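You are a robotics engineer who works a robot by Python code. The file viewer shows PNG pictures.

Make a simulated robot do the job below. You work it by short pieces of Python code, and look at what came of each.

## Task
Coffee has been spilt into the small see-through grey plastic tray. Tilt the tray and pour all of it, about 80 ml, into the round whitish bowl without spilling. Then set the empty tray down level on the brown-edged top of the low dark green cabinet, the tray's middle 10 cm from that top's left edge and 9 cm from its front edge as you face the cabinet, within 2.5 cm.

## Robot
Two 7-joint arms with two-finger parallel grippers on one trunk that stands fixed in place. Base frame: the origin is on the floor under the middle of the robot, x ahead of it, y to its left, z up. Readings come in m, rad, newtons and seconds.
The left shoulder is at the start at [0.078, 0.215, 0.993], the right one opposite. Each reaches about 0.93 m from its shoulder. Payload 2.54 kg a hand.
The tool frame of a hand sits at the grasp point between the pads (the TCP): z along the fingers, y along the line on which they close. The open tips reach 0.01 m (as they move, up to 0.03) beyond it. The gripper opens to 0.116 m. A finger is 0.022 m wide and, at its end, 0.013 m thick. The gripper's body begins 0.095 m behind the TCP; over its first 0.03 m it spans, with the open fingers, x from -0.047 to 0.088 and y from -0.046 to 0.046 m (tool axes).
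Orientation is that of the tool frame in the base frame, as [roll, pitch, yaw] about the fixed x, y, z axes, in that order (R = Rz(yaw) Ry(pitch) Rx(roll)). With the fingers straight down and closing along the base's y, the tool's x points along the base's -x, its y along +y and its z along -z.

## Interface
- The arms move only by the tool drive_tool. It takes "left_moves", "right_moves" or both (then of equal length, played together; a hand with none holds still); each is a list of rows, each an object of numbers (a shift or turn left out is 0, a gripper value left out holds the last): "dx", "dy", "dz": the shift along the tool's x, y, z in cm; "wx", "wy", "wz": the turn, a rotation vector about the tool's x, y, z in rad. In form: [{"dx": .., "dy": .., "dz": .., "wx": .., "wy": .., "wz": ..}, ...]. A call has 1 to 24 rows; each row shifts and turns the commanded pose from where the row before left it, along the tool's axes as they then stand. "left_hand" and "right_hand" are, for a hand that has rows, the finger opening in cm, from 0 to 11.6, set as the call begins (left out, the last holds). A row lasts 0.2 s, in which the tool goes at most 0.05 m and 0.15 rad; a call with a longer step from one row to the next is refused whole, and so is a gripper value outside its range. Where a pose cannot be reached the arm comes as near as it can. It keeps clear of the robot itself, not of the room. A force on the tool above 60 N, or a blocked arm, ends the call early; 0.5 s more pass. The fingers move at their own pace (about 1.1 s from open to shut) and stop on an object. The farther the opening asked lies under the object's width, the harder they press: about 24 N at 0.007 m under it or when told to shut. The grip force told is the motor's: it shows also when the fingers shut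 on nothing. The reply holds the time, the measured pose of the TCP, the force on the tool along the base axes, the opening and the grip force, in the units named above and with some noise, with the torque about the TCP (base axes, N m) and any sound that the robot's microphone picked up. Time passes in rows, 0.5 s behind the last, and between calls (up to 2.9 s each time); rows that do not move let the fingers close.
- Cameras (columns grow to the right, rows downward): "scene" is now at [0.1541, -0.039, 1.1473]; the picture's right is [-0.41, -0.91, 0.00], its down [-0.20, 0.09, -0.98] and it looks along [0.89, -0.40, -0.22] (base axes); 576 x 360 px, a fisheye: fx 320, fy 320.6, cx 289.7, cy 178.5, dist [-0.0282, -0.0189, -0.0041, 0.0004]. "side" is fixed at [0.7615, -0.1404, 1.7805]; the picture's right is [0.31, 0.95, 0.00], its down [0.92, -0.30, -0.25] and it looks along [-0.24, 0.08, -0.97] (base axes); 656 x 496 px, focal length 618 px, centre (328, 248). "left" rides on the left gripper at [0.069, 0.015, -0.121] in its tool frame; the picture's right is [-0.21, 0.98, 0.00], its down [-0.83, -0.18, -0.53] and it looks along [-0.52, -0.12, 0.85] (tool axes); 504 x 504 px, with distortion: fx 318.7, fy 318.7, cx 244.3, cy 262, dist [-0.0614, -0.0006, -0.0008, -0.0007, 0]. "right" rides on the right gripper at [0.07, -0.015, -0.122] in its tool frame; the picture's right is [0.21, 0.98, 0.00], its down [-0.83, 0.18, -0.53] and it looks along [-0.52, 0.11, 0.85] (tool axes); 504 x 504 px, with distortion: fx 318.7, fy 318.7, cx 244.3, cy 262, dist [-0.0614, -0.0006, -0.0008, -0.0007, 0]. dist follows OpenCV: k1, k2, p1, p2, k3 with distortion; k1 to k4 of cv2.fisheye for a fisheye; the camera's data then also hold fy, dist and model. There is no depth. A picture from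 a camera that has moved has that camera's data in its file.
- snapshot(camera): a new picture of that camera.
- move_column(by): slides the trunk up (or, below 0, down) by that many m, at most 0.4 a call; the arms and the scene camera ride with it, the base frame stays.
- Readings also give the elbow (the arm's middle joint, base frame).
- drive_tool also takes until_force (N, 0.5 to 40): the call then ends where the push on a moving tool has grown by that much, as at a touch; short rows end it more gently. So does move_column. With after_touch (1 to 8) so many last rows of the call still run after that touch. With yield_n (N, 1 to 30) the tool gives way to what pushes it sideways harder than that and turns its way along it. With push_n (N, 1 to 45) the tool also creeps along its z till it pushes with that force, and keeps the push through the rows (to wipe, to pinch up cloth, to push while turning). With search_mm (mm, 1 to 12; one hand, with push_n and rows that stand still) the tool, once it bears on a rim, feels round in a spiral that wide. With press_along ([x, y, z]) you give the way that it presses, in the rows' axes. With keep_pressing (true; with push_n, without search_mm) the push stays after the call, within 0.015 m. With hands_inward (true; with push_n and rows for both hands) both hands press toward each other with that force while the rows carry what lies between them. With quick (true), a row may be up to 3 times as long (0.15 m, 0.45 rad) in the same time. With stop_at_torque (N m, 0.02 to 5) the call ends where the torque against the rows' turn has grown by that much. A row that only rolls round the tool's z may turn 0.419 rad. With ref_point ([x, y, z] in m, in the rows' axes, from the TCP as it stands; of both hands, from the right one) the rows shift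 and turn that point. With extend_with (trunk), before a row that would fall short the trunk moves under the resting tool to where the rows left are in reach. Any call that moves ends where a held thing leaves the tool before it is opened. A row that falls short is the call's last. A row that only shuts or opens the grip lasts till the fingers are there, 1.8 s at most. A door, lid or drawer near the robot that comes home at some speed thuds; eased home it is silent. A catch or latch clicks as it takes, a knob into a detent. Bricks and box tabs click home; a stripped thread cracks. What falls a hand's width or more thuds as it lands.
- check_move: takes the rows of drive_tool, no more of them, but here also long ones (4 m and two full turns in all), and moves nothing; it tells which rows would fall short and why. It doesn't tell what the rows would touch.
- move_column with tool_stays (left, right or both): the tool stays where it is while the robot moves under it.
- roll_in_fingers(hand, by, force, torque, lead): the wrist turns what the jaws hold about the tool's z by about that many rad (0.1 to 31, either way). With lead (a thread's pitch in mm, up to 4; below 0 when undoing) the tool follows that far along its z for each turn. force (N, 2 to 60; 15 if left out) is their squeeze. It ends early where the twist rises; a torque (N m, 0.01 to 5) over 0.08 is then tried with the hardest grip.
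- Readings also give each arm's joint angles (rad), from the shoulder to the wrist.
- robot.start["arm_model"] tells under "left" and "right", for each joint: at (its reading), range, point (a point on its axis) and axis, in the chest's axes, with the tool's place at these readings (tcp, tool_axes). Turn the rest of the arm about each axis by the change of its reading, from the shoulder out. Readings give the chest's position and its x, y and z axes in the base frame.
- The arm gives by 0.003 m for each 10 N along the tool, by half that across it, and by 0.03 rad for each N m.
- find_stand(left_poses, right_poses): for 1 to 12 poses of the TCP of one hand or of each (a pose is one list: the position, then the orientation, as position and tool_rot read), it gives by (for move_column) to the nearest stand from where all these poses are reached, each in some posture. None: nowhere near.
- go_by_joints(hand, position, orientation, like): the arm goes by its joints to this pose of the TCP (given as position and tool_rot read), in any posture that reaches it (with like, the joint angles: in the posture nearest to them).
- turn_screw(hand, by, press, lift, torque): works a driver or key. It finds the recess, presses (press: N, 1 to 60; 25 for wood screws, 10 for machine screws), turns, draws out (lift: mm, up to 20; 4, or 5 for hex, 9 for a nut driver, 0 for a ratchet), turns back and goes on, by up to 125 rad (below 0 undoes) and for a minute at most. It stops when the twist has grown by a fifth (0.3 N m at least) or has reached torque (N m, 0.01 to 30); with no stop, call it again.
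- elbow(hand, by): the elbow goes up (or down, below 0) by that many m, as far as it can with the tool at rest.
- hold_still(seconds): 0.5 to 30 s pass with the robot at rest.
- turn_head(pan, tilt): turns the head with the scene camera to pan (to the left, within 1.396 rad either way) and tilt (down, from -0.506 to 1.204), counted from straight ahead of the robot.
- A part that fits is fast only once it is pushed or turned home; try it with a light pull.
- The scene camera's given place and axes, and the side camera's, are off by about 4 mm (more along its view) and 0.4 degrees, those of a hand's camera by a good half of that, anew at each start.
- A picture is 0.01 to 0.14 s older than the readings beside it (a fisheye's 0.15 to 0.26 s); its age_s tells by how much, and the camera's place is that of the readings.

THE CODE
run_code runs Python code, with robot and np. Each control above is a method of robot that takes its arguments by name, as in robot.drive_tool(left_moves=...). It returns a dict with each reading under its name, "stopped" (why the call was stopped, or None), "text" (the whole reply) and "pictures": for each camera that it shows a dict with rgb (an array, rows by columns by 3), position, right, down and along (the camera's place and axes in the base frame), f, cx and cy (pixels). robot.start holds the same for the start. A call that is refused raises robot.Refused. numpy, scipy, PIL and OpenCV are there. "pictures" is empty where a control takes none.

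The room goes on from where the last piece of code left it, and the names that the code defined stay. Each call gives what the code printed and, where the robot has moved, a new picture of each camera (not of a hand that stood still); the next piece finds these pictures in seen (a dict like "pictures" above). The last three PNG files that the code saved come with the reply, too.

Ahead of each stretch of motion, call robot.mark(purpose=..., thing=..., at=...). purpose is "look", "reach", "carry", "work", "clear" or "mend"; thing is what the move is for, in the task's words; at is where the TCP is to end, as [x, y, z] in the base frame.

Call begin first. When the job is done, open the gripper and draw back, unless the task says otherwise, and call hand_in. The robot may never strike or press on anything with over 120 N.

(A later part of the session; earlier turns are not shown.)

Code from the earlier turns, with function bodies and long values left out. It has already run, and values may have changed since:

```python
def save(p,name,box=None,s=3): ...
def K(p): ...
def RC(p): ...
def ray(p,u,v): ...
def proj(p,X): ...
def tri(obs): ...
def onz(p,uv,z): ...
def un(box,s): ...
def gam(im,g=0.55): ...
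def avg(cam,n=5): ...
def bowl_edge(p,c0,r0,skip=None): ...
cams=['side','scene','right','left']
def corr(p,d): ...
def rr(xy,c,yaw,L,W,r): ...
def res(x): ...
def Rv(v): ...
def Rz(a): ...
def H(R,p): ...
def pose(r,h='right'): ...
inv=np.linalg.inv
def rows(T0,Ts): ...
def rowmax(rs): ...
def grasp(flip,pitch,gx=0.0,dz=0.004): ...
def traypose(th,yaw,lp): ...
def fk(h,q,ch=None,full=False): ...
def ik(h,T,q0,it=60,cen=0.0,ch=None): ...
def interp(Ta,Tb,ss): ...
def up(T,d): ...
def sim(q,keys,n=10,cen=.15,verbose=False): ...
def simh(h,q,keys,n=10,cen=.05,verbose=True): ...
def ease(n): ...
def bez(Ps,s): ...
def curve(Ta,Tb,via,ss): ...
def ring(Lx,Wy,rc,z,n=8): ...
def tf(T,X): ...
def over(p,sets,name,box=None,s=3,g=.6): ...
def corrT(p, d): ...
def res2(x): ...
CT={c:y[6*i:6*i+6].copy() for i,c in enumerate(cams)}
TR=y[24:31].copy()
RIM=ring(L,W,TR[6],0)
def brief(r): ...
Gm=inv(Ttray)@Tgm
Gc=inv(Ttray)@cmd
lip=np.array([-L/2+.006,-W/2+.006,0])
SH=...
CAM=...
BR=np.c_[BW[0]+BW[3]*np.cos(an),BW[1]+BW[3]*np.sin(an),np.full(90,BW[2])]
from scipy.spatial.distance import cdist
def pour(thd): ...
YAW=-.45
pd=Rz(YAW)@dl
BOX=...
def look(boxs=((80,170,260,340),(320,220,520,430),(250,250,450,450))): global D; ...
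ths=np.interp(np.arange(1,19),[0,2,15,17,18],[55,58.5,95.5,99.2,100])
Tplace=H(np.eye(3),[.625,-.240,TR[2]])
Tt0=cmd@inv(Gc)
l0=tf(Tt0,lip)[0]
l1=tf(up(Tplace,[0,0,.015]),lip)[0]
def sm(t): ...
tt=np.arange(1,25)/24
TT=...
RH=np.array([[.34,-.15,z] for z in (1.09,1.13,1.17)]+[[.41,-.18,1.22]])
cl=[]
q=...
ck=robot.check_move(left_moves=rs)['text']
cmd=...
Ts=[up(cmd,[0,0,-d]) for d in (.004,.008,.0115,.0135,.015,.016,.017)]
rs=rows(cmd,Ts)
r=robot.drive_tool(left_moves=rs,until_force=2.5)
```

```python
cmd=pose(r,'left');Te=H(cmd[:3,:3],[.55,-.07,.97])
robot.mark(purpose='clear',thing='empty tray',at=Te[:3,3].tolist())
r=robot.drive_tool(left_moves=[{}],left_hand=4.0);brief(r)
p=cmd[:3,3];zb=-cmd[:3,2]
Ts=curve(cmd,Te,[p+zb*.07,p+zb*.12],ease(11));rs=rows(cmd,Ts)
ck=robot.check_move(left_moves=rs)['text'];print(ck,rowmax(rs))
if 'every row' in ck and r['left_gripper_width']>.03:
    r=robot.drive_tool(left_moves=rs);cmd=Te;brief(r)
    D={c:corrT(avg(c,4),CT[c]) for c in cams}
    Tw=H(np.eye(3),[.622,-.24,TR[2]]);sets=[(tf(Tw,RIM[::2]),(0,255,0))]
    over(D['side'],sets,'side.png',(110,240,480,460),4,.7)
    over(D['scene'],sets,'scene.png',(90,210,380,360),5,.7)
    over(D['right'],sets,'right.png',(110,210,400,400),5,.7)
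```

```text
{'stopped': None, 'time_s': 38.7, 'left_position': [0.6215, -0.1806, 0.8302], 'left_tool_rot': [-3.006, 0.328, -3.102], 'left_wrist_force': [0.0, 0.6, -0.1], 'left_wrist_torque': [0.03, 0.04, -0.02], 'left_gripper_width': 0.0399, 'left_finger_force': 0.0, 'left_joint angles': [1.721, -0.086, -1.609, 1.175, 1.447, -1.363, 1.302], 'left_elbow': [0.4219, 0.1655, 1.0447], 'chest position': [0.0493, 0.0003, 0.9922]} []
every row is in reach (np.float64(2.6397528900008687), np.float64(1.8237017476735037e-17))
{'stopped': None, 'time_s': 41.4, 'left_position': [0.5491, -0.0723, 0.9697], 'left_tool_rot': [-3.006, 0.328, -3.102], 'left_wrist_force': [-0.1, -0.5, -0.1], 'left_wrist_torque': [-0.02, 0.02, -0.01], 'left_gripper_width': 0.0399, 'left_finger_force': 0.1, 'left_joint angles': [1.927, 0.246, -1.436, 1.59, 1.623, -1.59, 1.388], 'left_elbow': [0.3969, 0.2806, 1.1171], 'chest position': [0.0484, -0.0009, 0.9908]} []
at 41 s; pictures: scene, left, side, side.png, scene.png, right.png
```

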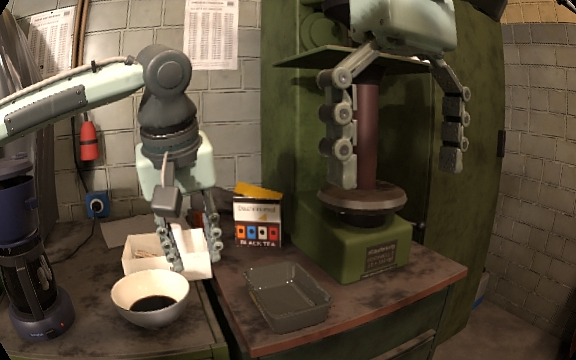

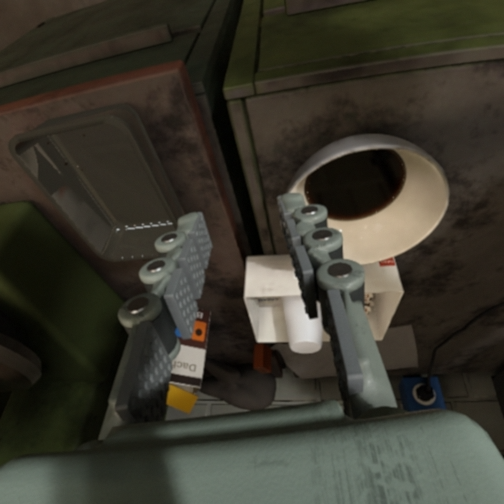

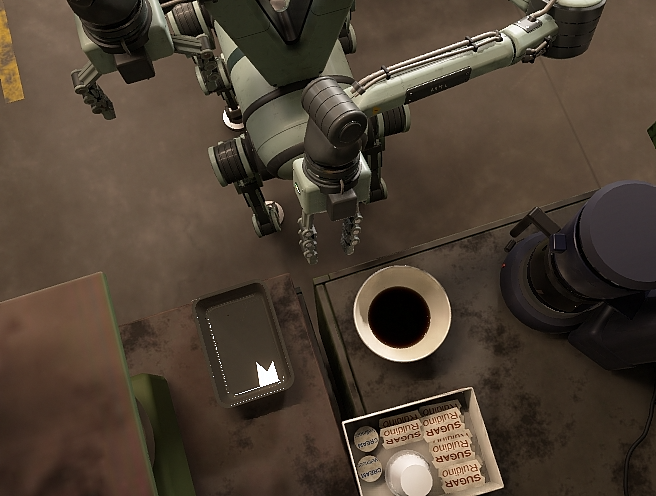

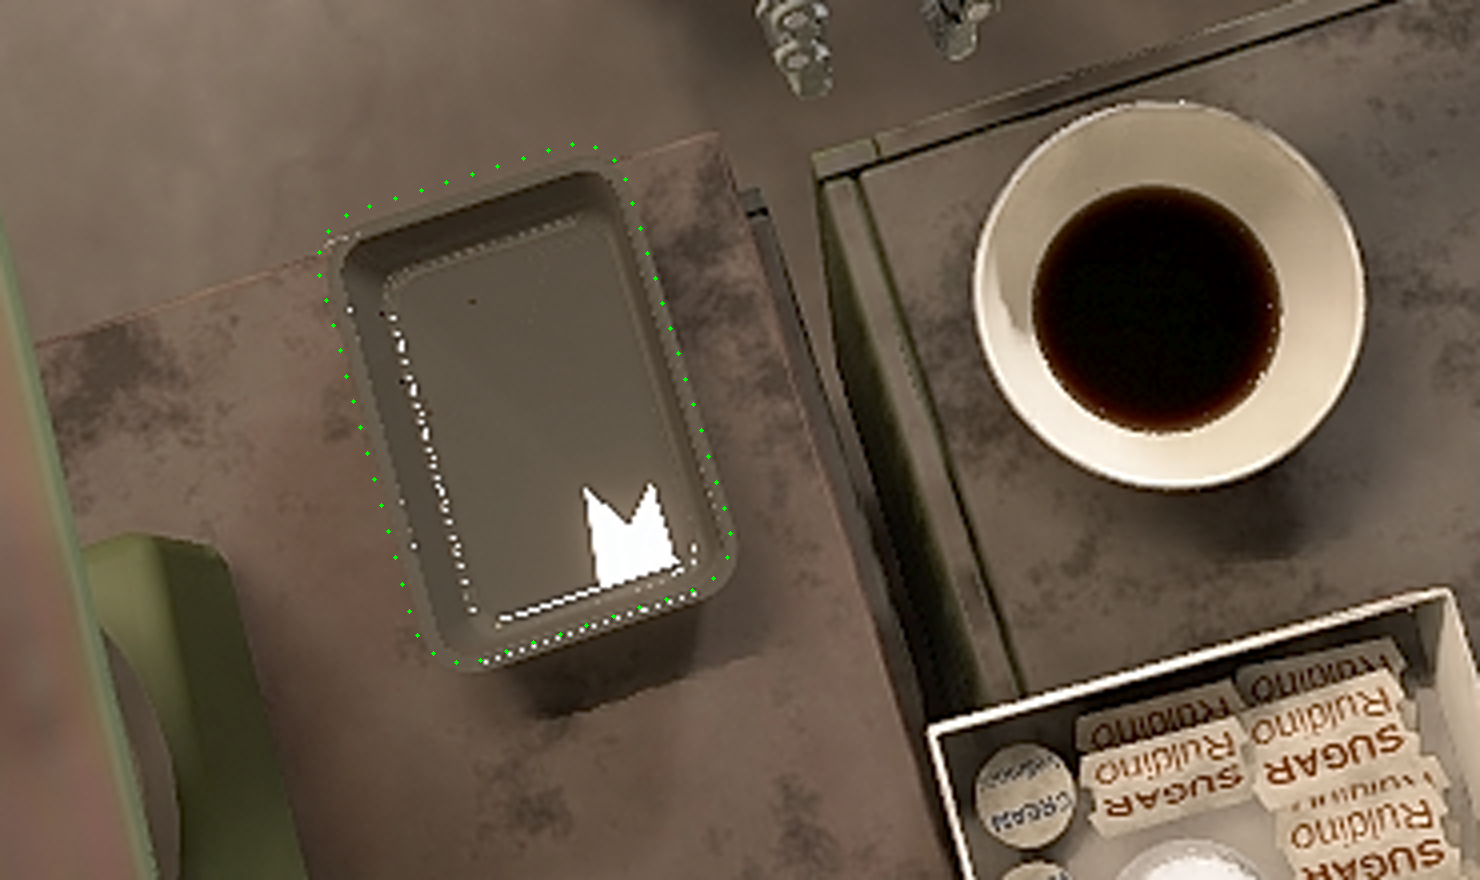

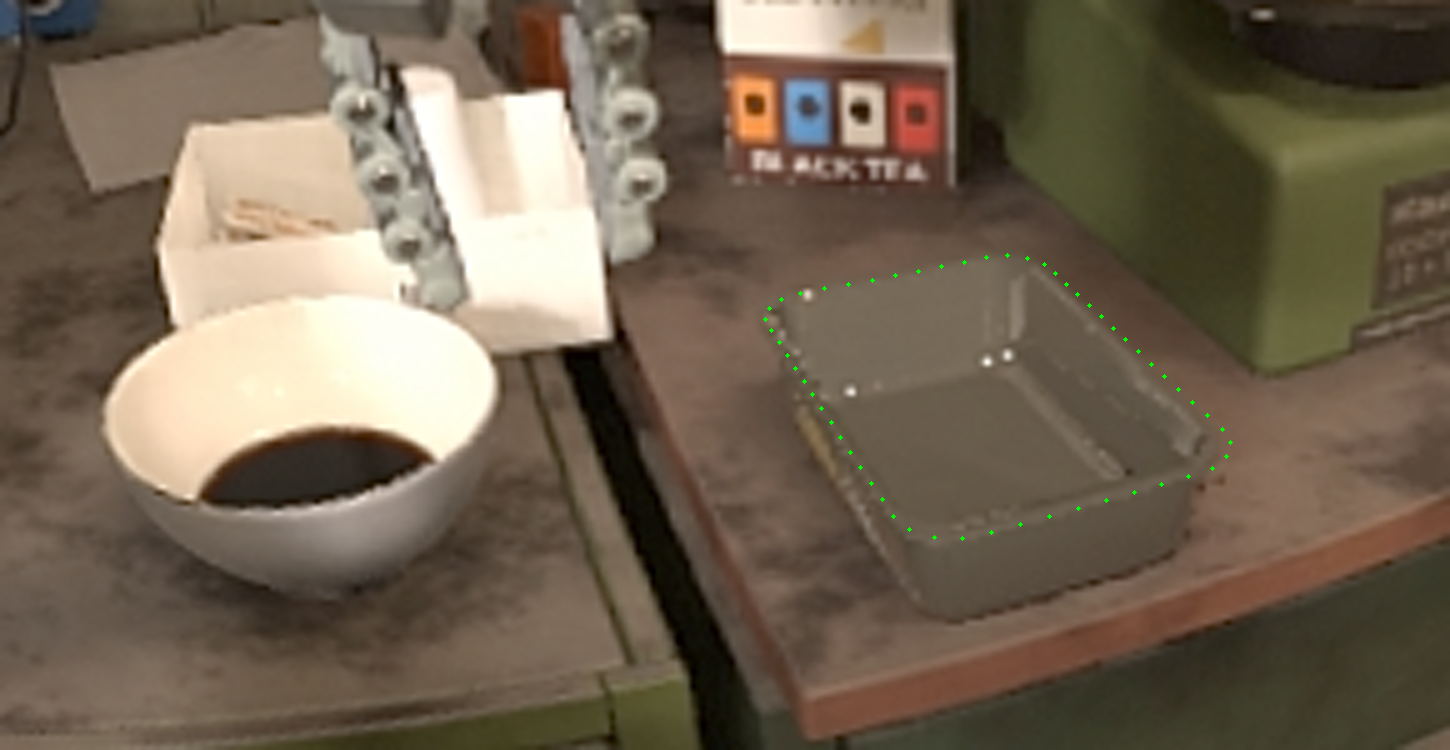

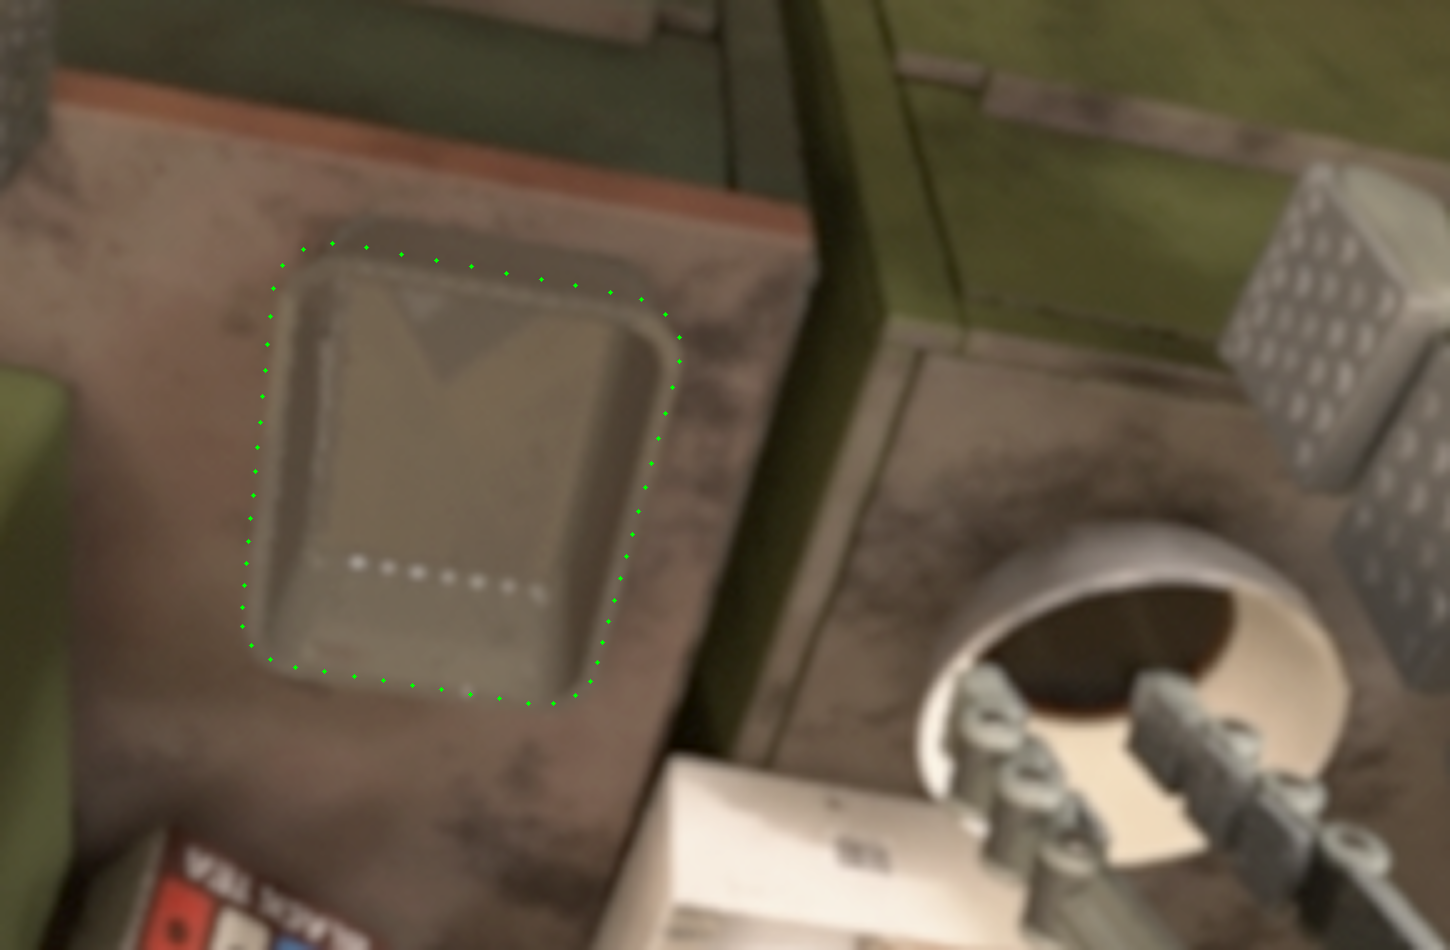

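Request:
hand_in()

```text
Handed in.
```

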